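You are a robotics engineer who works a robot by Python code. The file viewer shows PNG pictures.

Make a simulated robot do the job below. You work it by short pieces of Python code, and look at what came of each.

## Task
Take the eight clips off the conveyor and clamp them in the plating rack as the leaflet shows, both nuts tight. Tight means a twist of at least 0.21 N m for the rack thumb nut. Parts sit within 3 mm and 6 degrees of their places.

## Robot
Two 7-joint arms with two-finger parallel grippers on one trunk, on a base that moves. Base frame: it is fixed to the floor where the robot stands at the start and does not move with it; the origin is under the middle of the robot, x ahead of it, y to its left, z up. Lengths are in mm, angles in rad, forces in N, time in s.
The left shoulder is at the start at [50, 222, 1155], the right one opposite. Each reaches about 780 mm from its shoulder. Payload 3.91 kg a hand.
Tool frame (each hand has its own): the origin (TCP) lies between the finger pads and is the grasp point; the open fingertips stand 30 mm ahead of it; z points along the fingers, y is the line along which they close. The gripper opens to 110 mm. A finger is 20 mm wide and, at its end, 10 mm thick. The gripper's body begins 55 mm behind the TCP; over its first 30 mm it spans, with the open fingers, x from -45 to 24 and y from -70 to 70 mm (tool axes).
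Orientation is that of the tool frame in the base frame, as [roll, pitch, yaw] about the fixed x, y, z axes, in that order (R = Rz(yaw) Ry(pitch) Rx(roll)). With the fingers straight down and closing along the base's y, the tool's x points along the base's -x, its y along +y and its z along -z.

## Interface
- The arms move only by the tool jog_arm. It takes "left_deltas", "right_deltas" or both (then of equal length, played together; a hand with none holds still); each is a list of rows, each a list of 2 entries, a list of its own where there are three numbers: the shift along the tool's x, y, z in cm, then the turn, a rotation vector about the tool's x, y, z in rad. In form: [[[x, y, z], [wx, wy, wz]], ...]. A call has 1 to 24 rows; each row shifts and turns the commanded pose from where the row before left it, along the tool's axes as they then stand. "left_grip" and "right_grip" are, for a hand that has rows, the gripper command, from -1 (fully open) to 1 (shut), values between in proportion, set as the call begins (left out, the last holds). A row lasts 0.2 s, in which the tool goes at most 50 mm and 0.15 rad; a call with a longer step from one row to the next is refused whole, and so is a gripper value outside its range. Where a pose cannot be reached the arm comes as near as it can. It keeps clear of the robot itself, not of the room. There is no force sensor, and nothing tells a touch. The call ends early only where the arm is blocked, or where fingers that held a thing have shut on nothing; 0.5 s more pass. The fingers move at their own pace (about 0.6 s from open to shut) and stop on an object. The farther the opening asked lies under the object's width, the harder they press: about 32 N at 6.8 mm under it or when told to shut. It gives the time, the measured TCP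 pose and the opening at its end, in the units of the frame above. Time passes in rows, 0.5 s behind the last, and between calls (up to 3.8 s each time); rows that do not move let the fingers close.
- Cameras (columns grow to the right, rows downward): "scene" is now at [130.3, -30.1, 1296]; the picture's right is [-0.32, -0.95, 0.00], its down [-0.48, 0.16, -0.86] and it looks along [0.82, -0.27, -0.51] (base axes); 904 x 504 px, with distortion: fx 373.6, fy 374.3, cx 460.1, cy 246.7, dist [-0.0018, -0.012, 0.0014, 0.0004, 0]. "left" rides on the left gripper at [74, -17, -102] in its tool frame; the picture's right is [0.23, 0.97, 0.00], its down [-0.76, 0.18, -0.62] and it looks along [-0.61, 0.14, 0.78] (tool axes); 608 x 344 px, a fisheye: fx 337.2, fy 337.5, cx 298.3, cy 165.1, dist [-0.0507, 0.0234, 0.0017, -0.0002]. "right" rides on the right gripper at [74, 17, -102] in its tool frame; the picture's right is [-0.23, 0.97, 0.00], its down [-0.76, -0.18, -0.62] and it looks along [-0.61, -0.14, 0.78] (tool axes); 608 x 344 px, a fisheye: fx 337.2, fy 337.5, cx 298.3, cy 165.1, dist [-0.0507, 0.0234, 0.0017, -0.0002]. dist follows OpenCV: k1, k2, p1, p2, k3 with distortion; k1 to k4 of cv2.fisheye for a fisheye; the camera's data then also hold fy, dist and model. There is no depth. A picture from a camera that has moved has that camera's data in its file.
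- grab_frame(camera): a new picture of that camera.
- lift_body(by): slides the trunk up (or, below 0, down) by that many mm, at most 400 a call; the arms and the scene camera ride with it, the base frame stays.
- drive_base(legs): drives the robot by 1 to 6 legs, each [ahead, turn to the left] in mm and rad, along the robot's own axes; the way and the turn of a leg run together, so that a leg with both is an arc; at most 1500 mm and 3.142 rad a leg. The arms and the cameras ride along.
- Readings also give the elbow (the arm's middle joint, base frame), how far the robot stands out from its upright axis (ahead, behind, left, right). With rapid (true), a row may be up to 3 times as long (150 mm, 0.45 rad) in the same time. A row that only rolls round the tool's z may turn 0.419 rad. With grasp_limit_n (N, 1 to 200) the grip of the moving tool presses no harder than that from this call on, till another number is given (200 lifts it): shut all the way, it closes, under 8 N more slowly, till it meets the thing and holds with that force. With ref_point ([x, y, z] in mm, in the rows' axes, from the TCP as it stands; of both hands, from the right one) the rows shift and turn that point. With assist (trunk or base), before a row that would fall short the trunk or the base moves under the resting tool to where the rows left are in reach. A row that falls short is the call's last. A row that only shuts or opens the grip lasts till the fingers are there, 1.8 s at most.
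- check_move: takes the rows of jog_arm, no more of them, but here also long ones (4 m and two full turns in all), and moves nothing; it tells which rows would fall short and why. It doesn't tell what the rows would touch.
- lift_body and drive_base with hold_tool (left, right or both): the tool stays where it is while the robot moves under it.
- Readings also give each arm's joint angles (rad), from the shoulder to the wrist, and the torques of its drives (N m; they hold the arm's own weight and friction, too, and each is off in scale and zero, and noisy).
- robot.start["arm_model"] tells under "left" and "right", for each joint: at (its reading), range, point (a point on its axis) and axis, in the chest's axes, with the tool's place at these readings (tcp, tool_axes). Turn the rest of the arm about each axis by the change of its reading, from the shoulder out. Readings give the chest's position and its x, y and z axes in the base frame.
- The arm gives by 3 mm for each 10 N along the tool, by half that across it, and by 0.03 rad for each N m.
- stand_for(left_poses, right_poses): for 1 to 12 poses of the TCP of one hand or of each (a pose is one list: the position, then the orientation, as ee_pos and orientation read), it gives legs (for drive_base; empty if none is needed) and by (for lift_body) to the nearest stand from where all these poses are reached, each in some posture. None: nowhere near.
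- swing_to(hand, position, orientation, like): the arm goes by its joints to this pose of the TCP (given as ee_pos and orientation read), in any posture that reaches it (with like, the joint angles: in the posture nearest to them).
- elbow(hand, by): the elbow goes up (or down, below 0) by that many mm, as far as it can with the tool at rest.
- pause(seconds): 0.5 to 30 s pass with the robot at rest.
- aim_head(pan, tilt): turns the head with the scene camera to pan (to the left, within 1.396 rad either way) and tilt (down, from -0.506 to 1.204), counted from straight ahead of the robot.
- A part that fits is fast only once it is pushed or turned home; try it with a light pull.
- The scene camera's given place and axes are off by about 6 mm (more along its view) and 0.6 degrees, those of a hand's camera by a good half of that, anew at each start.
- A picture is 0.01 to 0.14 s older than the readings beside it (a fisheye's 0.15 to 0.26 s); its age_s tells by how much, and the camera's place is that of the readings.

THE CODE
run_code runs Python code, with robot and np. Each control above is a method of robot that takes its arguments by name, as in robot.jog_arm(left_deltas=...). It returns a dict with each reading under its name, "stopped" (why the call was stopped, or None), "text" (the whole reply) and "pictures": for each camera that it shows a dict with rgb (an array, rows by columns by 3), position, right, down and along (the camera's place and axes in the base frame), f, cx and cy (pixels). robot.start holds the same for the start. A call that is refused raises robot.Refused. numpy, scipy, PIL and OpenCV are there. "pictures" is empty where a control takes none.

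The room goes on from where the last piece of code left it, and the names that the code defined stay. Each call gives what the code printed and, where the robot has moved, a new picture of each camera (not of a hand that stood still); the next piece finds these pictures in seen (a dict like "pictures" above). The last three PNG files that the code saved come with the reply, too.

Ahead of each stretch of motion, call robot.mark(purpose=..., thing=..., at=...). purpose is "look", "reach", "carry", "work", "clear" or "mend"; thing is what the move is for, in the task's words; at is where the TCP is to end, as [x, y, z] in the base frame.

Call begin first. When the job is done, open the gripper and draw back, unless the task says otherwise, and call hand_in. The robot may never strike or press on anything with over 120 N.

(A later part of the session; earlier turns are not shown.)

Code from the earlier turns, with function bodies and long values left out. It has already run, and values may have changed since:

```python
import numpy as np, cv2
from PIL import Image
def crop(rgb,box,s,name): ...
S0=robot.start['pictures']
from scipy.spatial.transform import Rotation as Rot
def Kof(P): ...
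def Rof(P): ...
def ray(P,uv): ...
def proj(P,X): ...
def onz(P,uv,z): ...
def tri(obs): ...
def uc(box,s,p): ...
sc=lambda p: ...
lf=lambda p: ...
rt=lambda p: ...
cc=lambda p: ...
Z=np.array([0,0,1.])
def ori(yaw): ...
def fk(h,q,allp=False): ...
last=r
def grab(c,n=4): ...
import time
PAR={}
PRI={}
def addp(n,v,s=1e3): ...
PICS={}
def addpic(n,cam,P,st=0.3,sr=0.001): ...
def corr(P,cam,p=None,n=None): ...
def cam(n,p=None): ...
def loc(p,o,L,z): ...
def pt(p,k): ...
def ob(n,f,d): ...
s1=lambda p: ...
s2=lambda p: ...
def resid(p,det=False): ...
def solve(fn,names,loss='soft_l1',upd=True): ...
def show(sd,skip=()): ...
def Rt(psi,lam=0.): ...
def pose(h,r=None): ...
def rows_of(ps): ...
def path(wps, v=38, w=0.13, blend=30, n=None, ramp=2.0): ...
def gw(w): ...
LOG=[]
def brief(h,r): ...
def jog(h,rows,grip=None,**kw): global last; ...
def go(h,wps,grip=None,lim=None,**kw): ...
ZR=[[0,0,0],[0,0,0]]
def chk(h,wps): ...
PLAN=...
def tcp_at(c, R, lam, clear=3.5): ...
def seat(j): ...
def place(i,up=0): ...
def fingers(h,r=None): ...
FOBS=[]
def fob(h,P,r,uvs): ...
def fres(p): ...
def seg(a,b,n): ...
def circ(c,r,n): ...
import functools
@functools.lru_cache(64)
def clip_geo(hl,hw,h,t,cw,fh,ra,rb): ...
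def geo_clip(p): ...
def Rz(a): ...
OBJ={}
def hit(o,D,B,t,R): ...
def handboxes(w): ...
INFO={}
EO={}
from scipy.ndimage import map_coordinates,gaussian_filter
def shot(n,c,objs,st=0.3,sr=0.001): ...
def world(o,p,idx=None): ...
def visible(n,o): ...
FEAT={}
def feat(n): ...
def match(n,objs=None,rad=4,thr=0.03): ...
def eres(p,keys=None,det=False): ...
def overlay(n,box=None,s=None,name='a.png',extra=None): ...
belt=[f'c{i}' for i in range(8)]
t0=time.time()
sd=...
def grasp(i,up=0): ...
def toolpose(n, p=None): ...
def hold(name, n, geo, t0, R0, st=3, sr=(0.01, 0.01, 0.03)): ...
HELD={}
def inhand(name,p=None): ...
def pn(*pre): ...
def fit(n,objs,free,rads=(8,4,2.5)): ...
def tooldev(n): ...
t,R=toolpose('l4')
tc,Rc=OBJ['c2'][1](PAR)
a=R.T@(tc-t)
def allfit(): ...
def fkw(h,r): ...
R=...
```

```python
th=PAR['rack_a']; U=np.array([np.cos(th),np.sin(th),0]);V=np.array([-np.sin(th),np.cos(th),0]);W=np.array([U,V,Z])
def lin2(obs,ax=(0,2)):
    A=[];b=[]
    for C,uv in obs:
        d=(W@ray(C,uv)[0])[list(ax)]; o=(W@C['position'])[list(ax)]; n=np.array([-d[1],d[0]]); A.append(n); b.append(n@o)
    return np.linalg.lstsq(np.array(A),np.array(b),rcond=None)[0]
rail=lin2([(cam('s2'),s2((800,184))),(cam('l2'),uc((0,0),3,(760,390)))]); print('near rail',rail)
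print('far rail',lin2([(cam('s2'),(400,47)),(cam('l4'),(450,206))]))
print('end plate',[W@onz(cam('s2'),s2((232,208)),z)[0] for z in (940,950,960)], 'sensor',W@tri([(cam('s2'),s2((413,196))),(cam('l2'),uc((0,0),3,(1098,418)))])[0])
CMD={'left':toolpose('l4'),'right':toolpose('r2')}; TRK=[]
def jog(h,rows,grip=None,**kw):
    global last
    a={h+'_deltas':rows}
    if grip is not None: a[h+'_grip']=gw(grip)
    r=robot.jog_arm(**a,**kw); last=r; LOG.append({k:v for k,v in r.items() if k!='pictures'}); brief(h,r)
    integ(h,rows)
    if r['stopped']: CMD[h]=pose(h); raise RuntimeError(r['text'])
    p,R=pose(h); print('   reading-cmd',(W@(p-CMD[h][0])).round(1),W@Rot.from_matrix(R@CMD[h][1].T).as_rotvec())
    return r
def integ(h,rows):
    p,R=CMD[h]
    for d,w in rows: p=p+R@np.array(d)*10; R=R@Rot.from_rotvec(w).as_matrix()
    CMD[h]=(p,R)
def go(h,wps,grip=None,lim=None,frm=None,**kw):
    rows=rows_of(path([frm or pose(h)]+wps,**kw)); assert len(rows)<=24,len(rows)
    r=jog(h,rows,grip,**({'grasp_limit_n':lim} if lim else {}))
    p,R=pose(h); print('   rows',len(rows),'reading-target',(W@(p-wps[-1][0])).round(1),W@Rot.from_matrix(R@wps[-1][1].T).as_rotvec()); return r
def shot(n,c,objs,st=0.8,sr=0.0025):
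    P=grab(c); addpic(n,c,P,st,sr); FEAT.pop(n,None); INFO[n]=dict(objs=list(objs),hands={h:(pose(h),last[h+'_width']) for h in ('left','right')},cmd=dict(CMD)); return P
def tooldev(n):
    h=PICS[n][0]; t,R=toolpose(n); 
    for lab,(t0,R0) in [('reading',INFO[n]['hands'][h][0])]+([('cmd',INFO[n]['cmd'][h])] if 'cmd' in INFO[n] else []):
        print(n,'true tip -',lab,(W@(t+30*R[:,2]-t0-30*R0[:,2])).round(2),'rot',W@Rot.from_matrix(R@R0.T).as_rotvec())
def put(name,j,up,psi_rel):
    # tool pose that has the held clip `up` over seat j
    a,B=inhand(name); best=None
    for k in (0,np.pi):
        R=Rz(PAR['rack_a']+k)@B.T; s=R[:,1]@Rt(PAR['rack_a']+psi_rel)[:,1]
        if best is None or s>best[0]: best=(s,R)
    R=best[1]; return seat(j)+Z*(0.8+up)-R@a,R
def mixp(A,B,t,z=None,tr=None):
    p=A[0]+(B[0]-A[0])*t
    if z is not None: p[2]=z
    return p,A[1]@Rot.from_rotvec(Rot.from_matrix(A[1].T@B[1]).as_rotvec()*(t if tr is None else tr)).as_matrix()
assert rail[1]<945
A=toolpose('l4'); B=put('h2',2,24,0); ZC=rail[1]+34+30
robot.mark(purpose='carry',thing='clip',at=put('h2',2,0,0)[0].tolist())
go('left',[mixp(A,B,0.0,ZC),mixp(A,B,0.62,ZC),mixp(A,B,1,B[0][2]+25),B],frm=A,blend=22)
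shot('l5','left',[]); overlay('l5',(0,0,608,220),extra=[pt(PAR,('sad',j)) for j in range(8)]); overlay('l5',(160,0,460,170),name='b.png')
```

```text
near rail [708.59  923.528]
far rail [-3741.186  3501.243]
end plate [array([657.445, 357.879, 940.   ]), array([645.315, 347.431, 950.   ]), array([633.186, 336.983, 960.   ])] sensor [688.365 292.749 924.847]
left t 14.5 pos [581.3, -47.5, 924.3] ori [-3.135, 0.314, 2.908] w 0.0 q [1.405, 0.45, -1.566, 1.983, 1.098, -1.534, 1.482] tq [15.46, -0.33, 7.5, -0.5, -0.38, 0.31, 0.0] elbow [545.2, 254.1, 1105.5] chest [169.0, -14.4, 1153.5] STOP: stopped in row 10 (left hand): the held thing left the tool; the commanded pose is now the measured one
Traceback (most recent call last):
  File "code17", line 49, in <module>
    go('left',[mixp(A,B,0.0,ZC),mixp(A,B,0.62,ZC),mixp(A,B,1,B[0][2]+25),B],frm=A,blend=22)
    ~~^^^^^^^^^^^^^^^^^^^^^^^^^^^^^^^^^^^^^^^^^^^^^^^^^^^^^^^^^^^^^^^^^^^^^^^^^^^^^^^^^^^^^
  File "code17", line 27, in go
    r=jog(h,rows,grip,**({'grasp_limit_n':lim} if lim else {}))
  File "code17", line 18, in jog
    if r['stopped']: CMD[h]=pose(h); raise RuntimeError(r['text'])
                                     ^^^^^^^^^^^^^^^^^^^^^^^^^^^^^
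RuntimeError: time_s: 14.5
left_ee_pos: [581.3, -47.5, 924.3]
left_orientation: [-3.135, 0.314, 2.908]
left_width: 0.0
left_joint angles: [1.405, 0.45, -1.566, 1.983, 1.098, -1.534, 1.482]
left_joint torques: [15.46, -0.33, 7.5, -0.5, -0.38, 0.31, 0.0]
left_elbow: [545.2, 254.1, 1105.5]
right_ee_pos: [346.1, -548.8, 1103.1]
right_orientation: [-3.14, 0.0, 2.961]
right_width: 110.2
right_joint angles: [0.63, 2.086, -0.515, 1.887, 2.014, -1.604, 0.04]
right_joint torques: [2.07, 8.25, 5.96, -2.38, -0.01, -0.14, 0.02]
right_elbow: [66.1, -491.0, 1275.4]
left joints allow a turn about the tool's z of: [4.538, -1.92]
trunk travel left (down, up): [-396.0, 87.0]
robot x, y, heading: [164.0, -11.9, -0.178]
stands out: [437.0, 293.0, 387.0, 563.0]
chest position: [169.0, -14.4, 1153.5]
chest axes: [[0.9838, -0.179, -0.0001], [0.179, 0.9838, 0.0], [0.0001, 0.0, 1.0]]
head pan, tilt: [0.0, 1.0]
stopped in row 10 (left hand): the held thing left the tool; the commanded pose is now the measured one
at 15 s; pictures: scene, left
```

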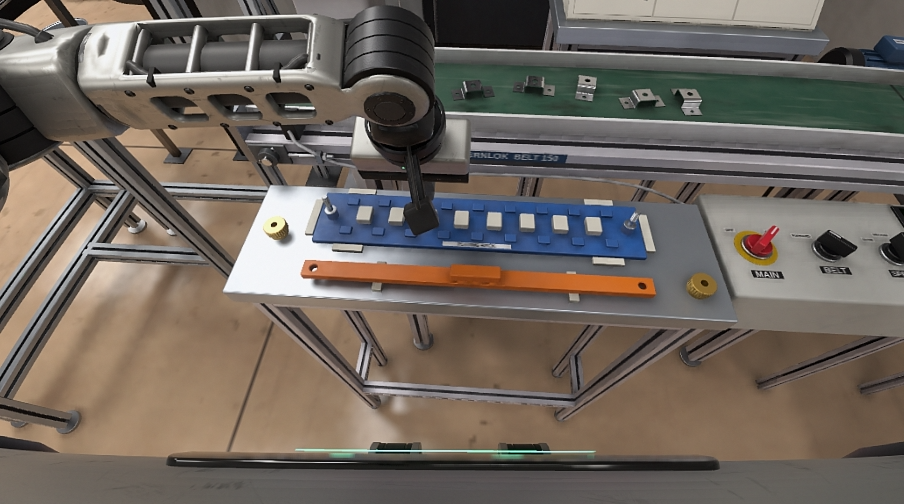

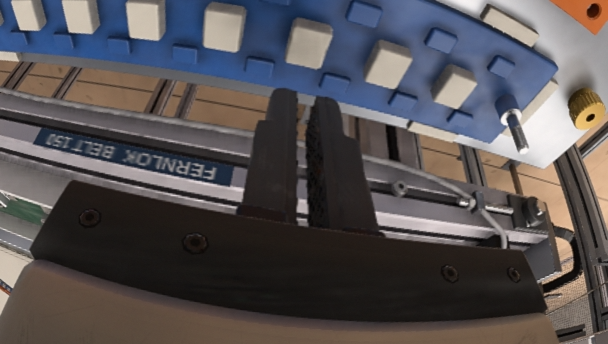

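```python
shot('l5','left',[]); shot('s5','scene',[]); shot('r5','right',[])
crop(PICS['l5'][1]['rgb'],(0,0,608,344),3,'a.png'); crop(PICS['s5'][1]['rgb'],(180,60,780,460),3,'b.png'); crop(PICS['r5'][1]['rgb'],(420,0,608,260),5,'c.png')
```

```text
at 16 s; pictures: a.png, b.png, c.png
```

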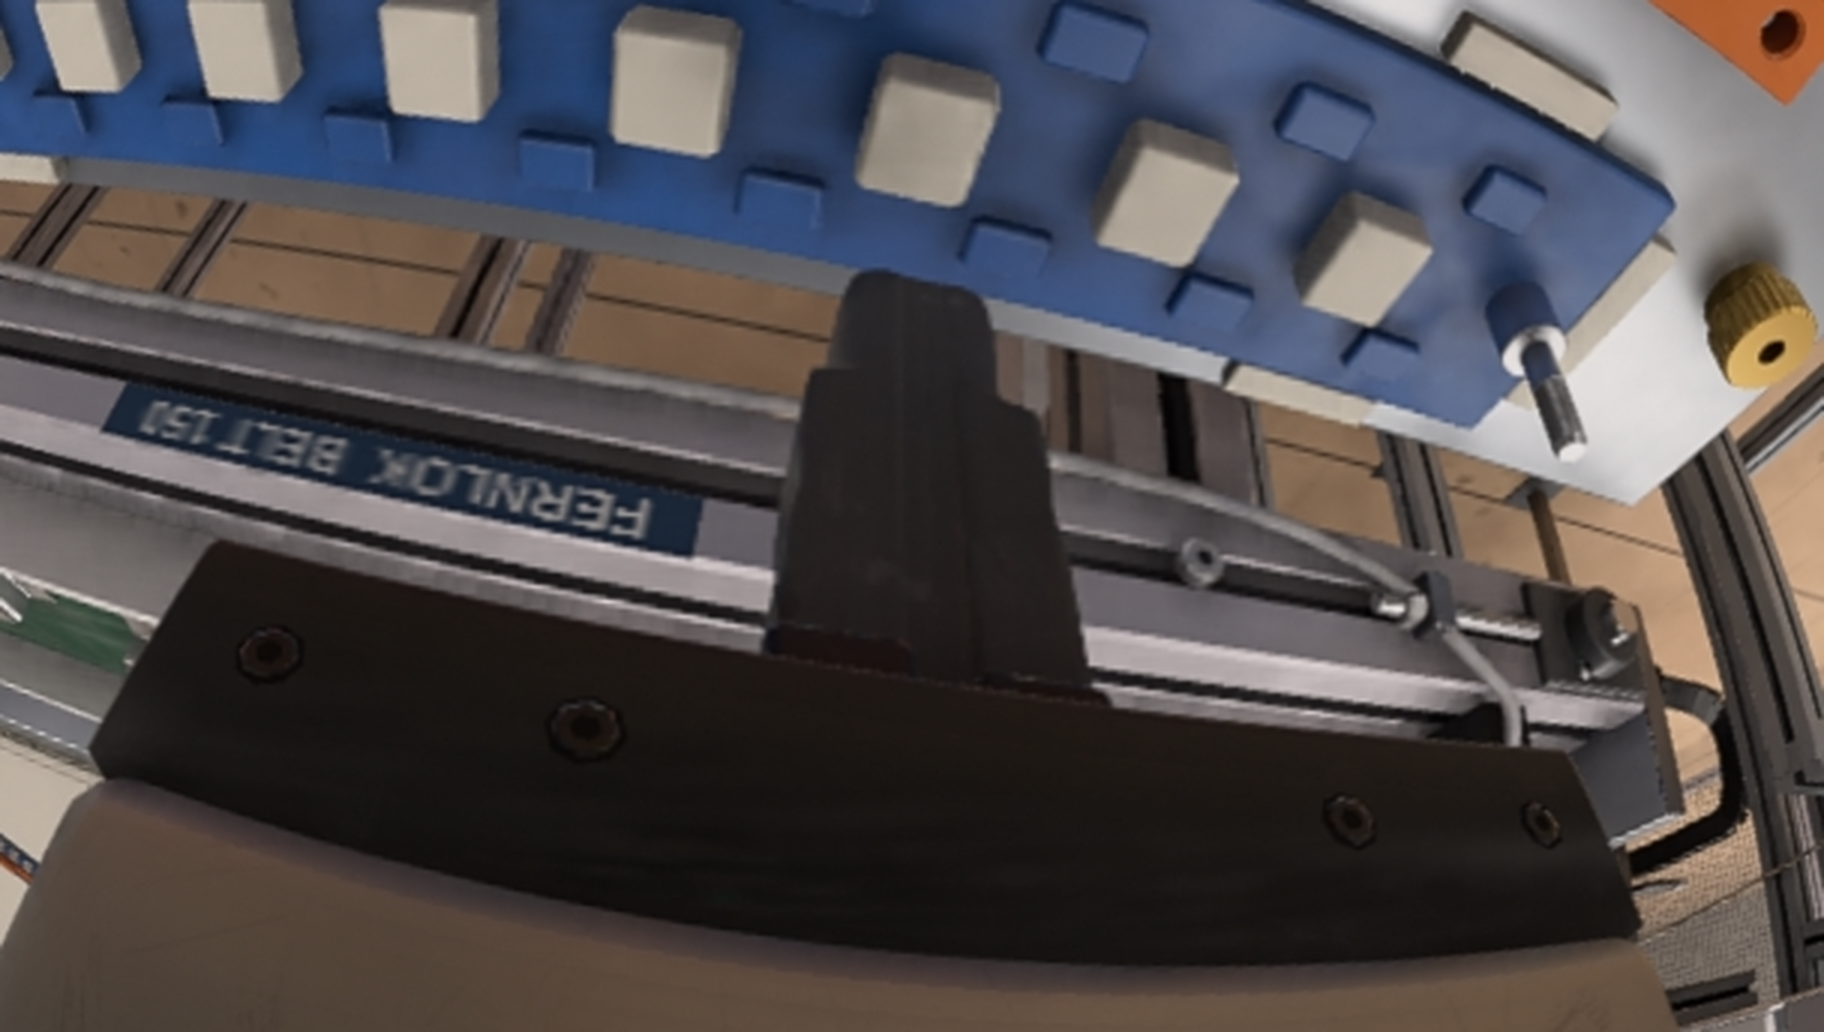

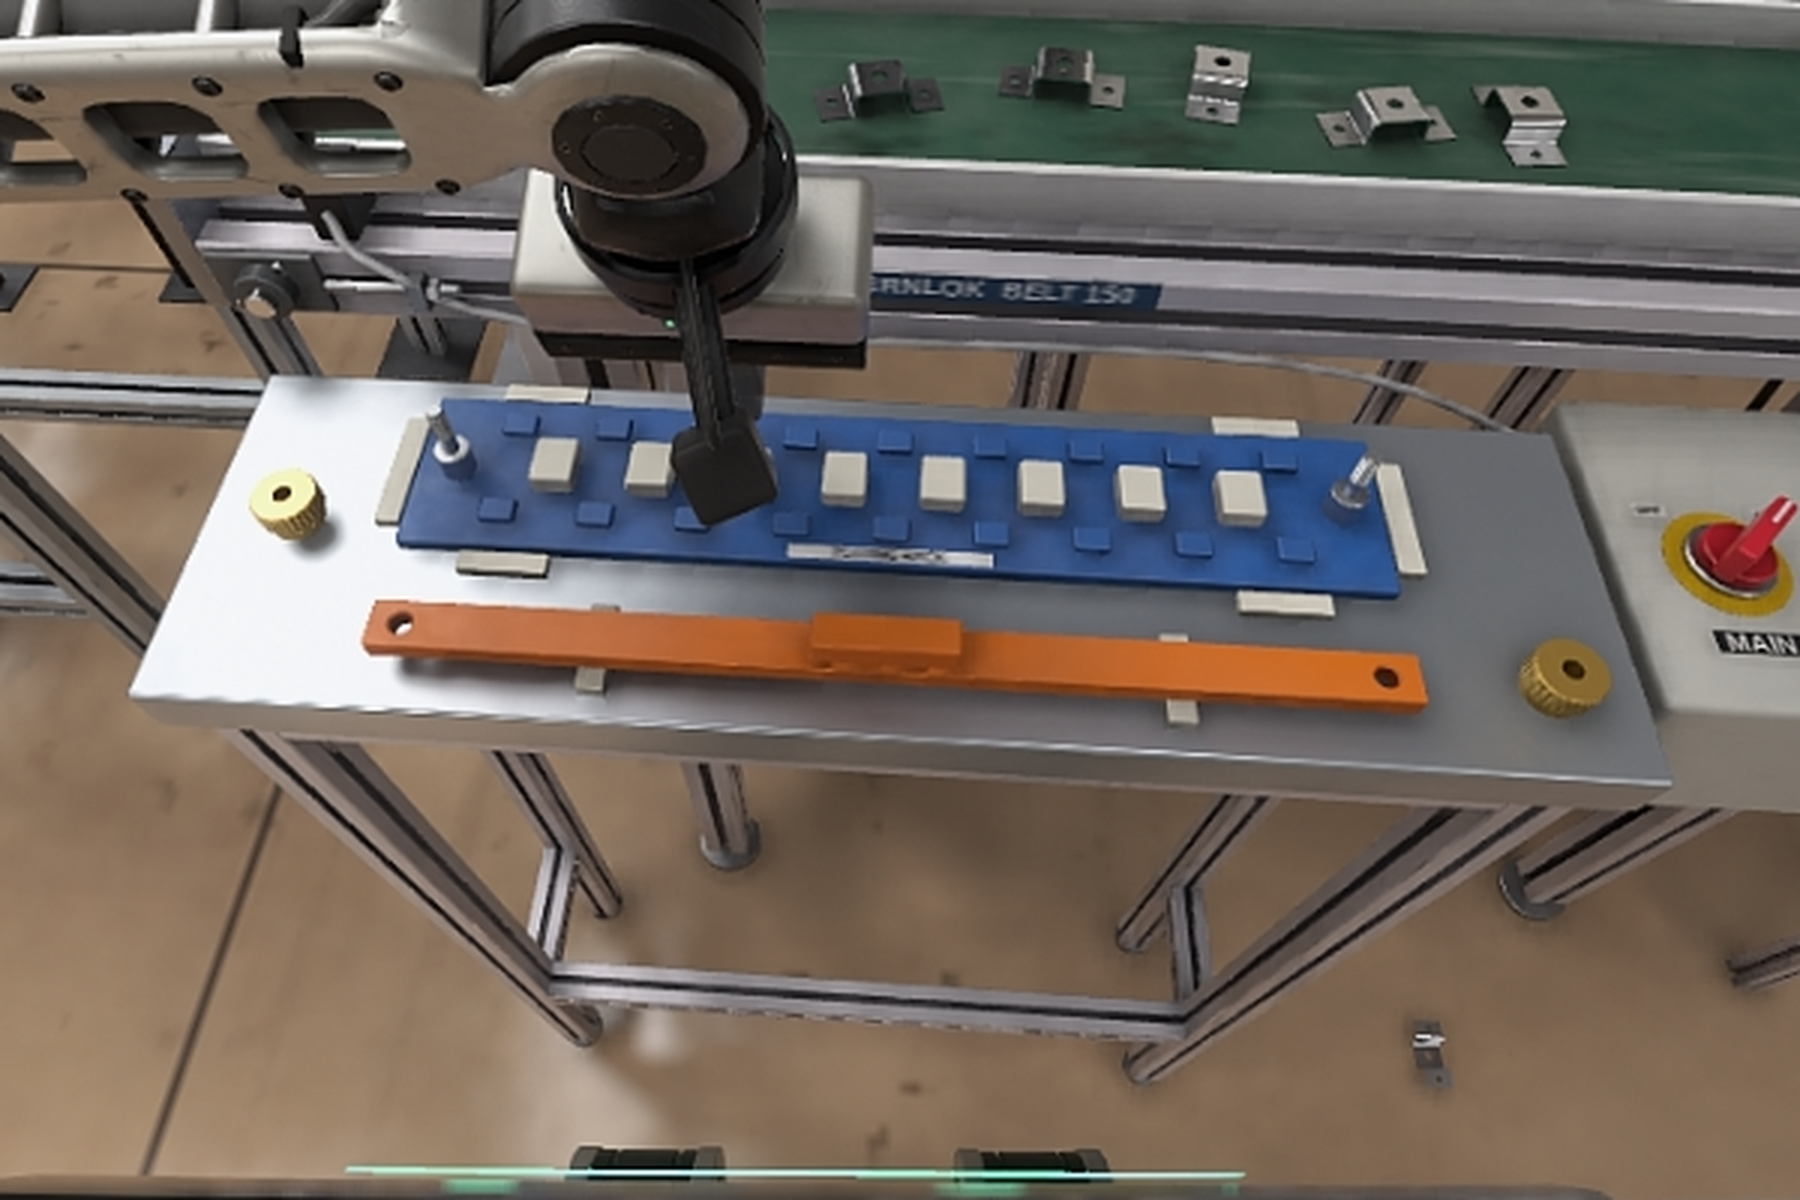

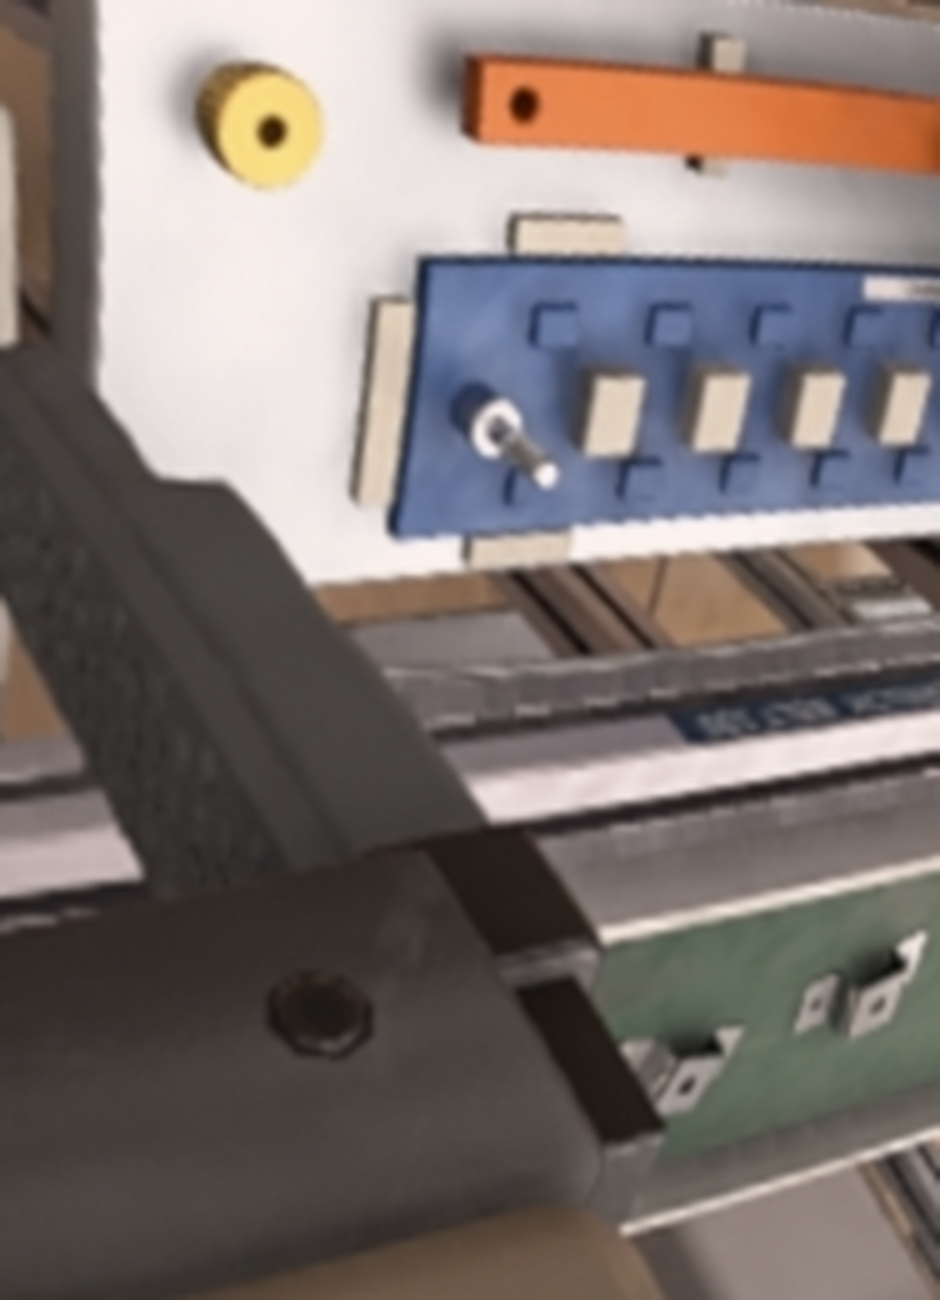

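```python
shot('s6','scene',[]); C=cam('s6')
crop(C['rgb'],(630,385,690,435),18,'a.png')
print(W@onz(C,(657,411),5)[0],onz(C,(657,411),5)[0])
try: crop(seen['scene']['rgb'],(300,300,904,460),3,'b.png')
except Exception as e: print(e)
for p in [(560,419),(759,388),(691,359),(862,390),(376,407)]: print(p,W@onz(C,p,0)[0])
ps=path([A]+[mixp(A,B,0.0,ZC),mixp(A,B,0.62,ZC),mixp(A,B,1,B[0][2]+25),B],blend=22)
a_,B_=inhand('h2'); print(np.array([W@(p+R@a_) for p,R in ps]).round(0))
```

```text
[ 511.959 -569.165    5.   ] [ 362.603 -674.218    5.   ]
(560, 419) [ 471.531 -266.99     0.   ]
(759, 388) [ 601.551 -918.876    0.   ]
(691, 359) [ 684.127 -721.664    0.   ]
(862, 390) [  610.98  -1264.749     0.   ]
(376, 407) [470.01  306.448   0.   ]
[[815. 117. 901.]
 [815. 117. 909.]
 [815. 117. 936.]
 [789. 114. 955.]
 [754. 110. 955.]
 [718. 106. 955.]
 [682. 102. 955.]
 [649.  98. 942.]
 [620.  94. 922.]
 [591.  91. 902.]
 [579.  90. 878.]
 [578.  90. 870.]]
at 16 s; pictures: a.png, b.png
```

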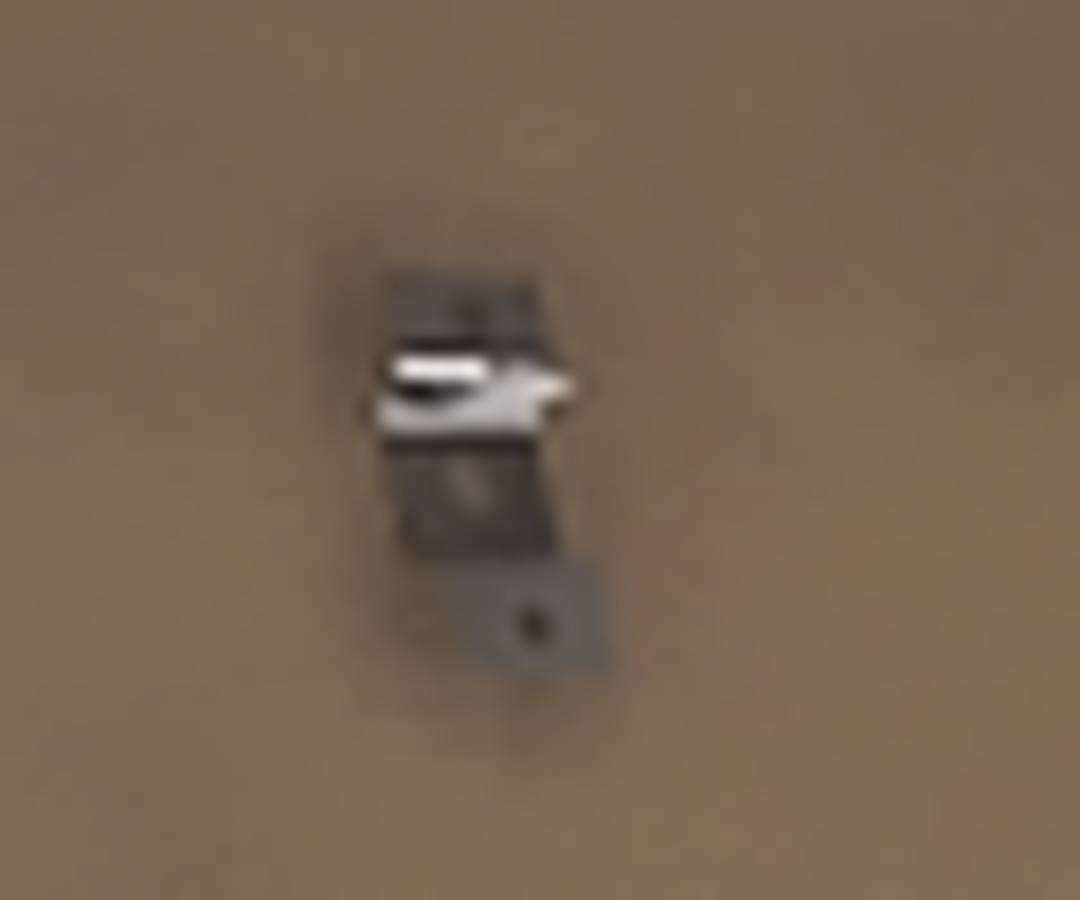

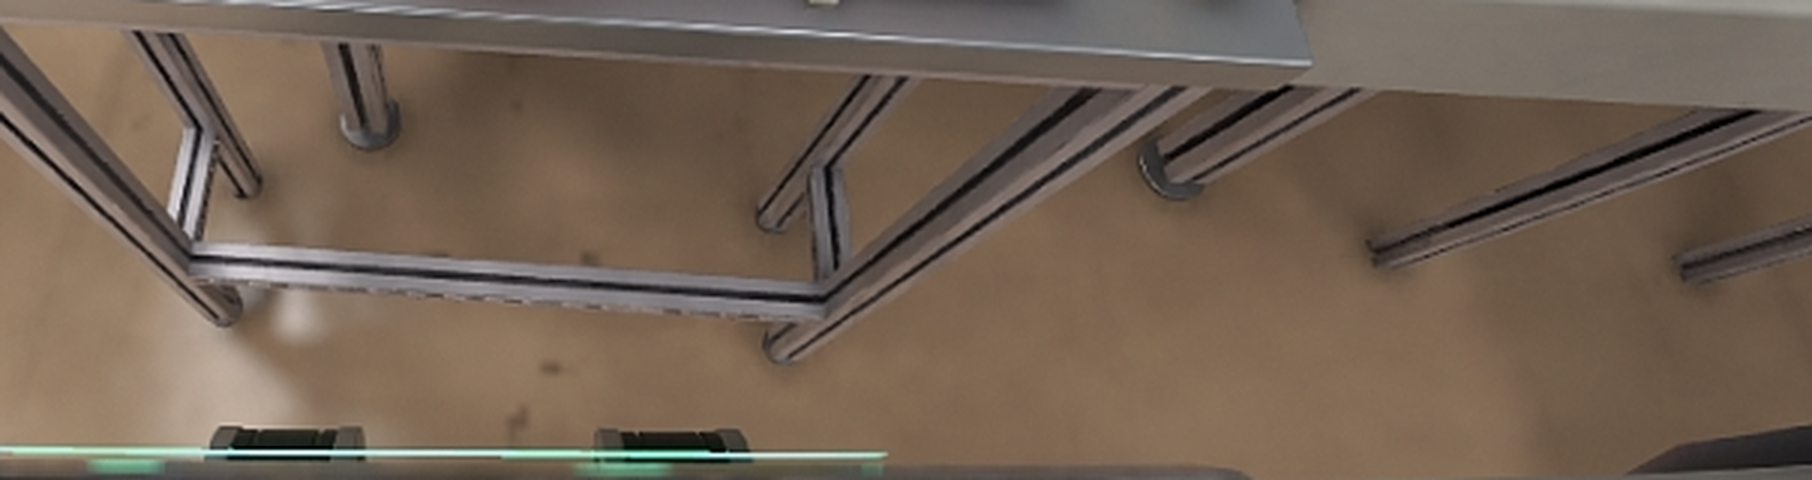

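```python
FC=onz(C,(657,411),5)[0]
for h in ['right','left']:
    for psi in [th,th+np.pi/2,th-np.pi/2,th+np.pi]:
        r=robot.stand_for(**{h+'_poses':[[FC[0],FC[1],33]+ori(psi)]}); print(h,round(psi,2),r['text'].replace('\n',' '))
# control desk's front edges
for z in (760,780,800,820,840,860): print(z,W@onz(C,(800,330),z)[0],W@onz(C,(800,302),z)[0],W@onz(cam('s0'),(760,410),z)[0],W@onz(cam('s0'),(760,370),z)[0],W@onz(cam('r0'),(250,69),z)[0])
crop(C['rgb'],(650,170,904,420),5,'a.png'); crop(S0['scene']['rgb'],(580,230,904,504),4,'b.png')
```

```text
right -0.24 legs: None by: None
right 1.33 legs: None by: None
right -1.81 legs: None by: None
right 2.9 legs: None by: None
left -0.24 legs: None by: None
left 1.33 legs: None by: None
left -1.81 legs: None by: None
left 2.9 legs: None by: None
760 [ 485.028 -433.254  760.   ] [ 528.572 -451.418  760.   ] [ 471.892 -518.926  760.   ] [ 549.52  -581.868  760.   ] [ 487.136 -482.391  760.   ]
780 [ 476.477 -414.701  780.   ] [ 518.266 -432.132  780.   ] [ 458.964 -499.546  780.   ] [ 533.684 -560.13   780.   ] [ 478.973 -479.263  780.   ]
800 [ 467.927 -396.148  800.   ] [ 507.959 -412.847  800.   ] [ 446.036 -480.165  800.   ] [ 517.848 -538.391  800.   ] [ 470.81  -476.135  800.   ]
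820 [ 459.377 -377.596  820.   ] [ 497.653 -393.562  820.   ] [ 433.108 -460.784  820.   ] [ 502.013 -516.653  820.   ] [ 462.646 -473.006  820.   ]
840 [ 450.826 -359.043  840.   ] [ 487.346 -374.277  840.   ] [ 420.18  -441.404  840.   ] [ 486.177 -494.915  840.   ] [ 454.483 -469.878  840.   ]
860 [ 442.276 -340.49   860.   ] [ 477.04  -354.992  860.   ] [ 407.251 -422.023  860.   ] [ 470.341 -473.177  860.   ] [ 446.32 -466.75  860.  ]
at 16 s; pictures: scene, a.png, b.png
```

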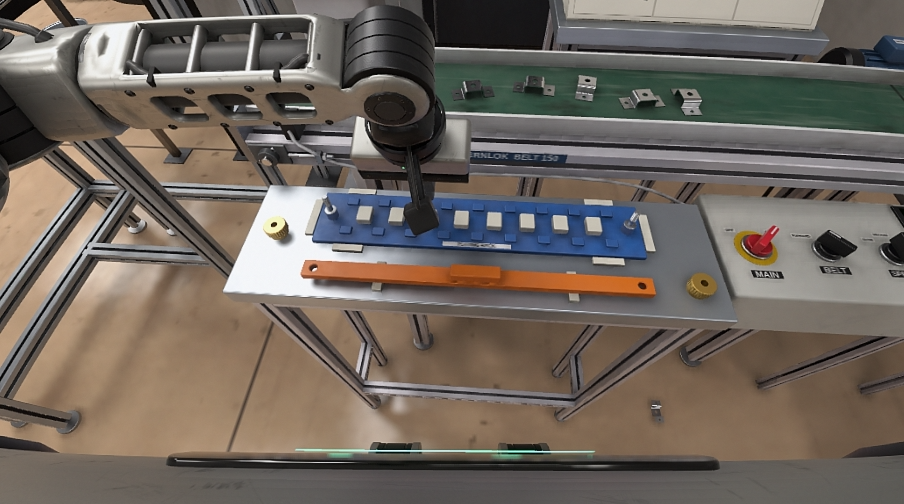

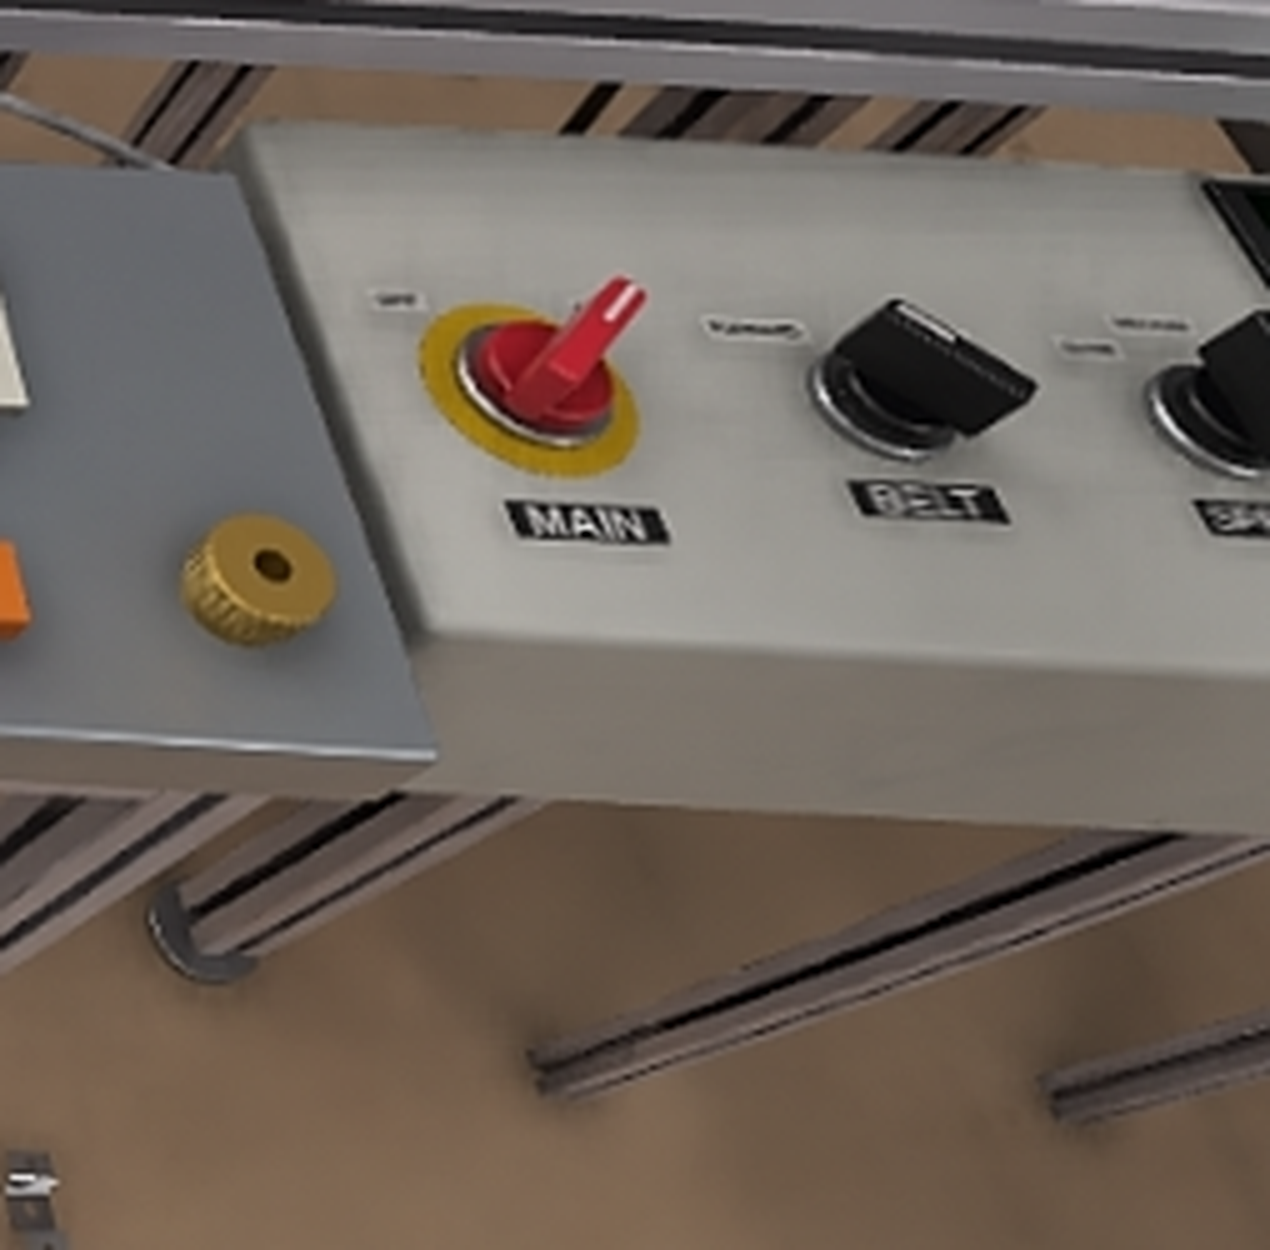

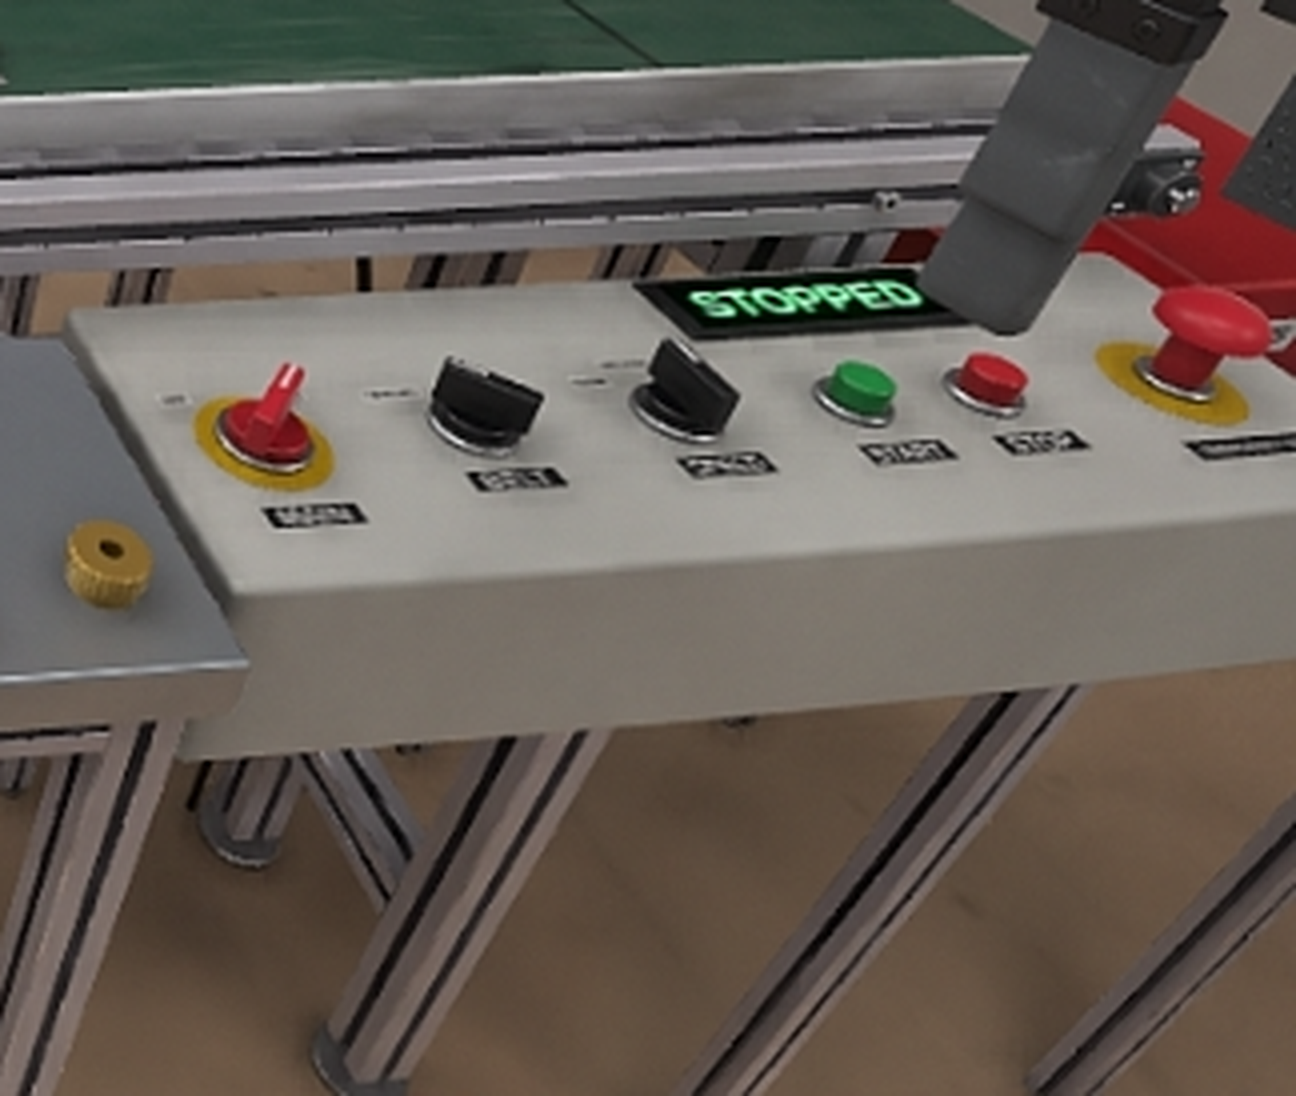

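```python
def rob2w(p,r=None):
    r=r or last; A=np.array(r['chest axes']).T; c=np.array(r['chest position']); q=c+A@np.array([p[0],p[1],0.]); q[2]=p[2]; return q
hd=-0.18
for p in [(80,-400,33),(80,-400,100),(80,-400,250),(200,-350,33)]:
    print(p); chk('right',[(rob2w(p),Rt(hd))])
    r=robot.stand_for(right_poses=[list(rob2w(p))+ori(hd)]); print(r['text'].replace('\n',' '))
```

```text
(80, -400, 33)
right hand would fall short: row 1 (row 1: the arm is stretched; short by 397.0 mm and 0.0 rad; no clear posture reaches the last pose from here; with assist the robot looks for a place from which the rows are in reach)
legs: None by: None
(80, -400, 100)
right hand would fall short: row 1 (row 1: the arm is stretched; short by 327.0 mm and 0.0 rad; the last pose is in reach with the trunk moved by -350.0 mm; with assist the robot looks for a place from which the rows are in reach)
legs: None by: None
(80, -400, 250)
right hand would fall short: row 1 (row 1: joint 3 at its end (1 is at the shoulder); short by 168.0 mm and 0.0 rad; the last pose is in reach with the trunk moved by -200.0 mm; with assist the robot looks for a place from which the rows are in reach)
legs: [] by: -300.0
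(200, -350, 33)
right hand would fall short: row 1 (row 1: the arm is stretched; short by 402.0 mm and 0.0 rad; no clear posture reaches the last pose from here; with assist the robot looks for a place from which the rows are in reach)
legs: None by: None
at 16 s; pictures: scene
```

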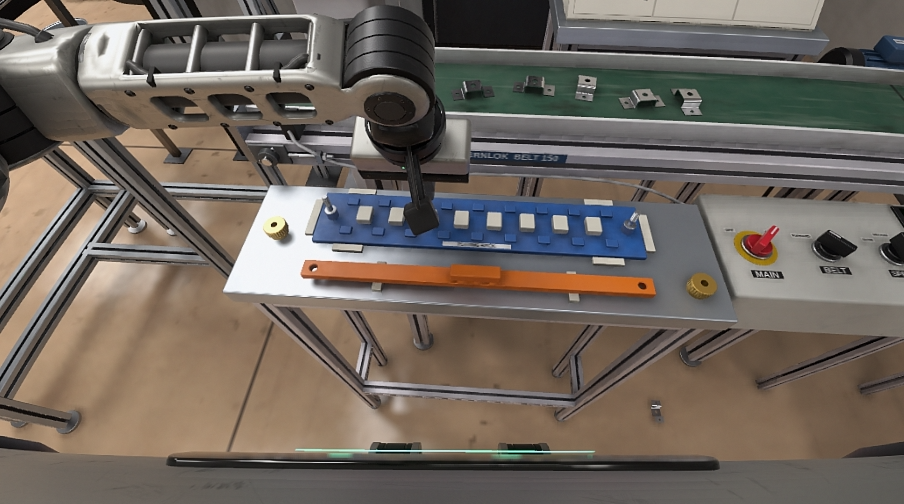

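```python
for p in [(80,-400,76),(50,-450,79),(150,-420,79)]:
    print(p); chk('right',[(rob2w(p),Rt(hd))])
crop(PICS['l5'][1]['rgb'],(190,0,430,115),7.5,'a.png'); crop(PICS['l5'][1]['rgb'],(410,0,608,170),7,'b.png')
```

```text
(80, -400, 76)
right hand would fall short: row 1 (row 1: the arm is stretched; short by 354.0 mm and 0.0 rad; the last pose is in reach with the trunk moved by -350.0 mm; with assist the robot looks for a place from which the rows are in reach)
(50, -450, 79)
right hand would fall short: row 1 (row 1: the arm is stretched; short by 360.0 mm and 0.0 rad; the last pose is in reach with the trunk moved by -350.0 mm; with assist the robot looks for a place from which the rows are in reach)
(150, -420, 79)
right hand would fall short: row 1 (row 1: the arm is stretched; short by 361.0 mm and 0.0 rad; the last pose is in reach with the trunk moved by -350.0 mm; with assist the robot looks for a place from which the rows are in reach)
at 16 s; pictures: scene, a.png, b.png
```

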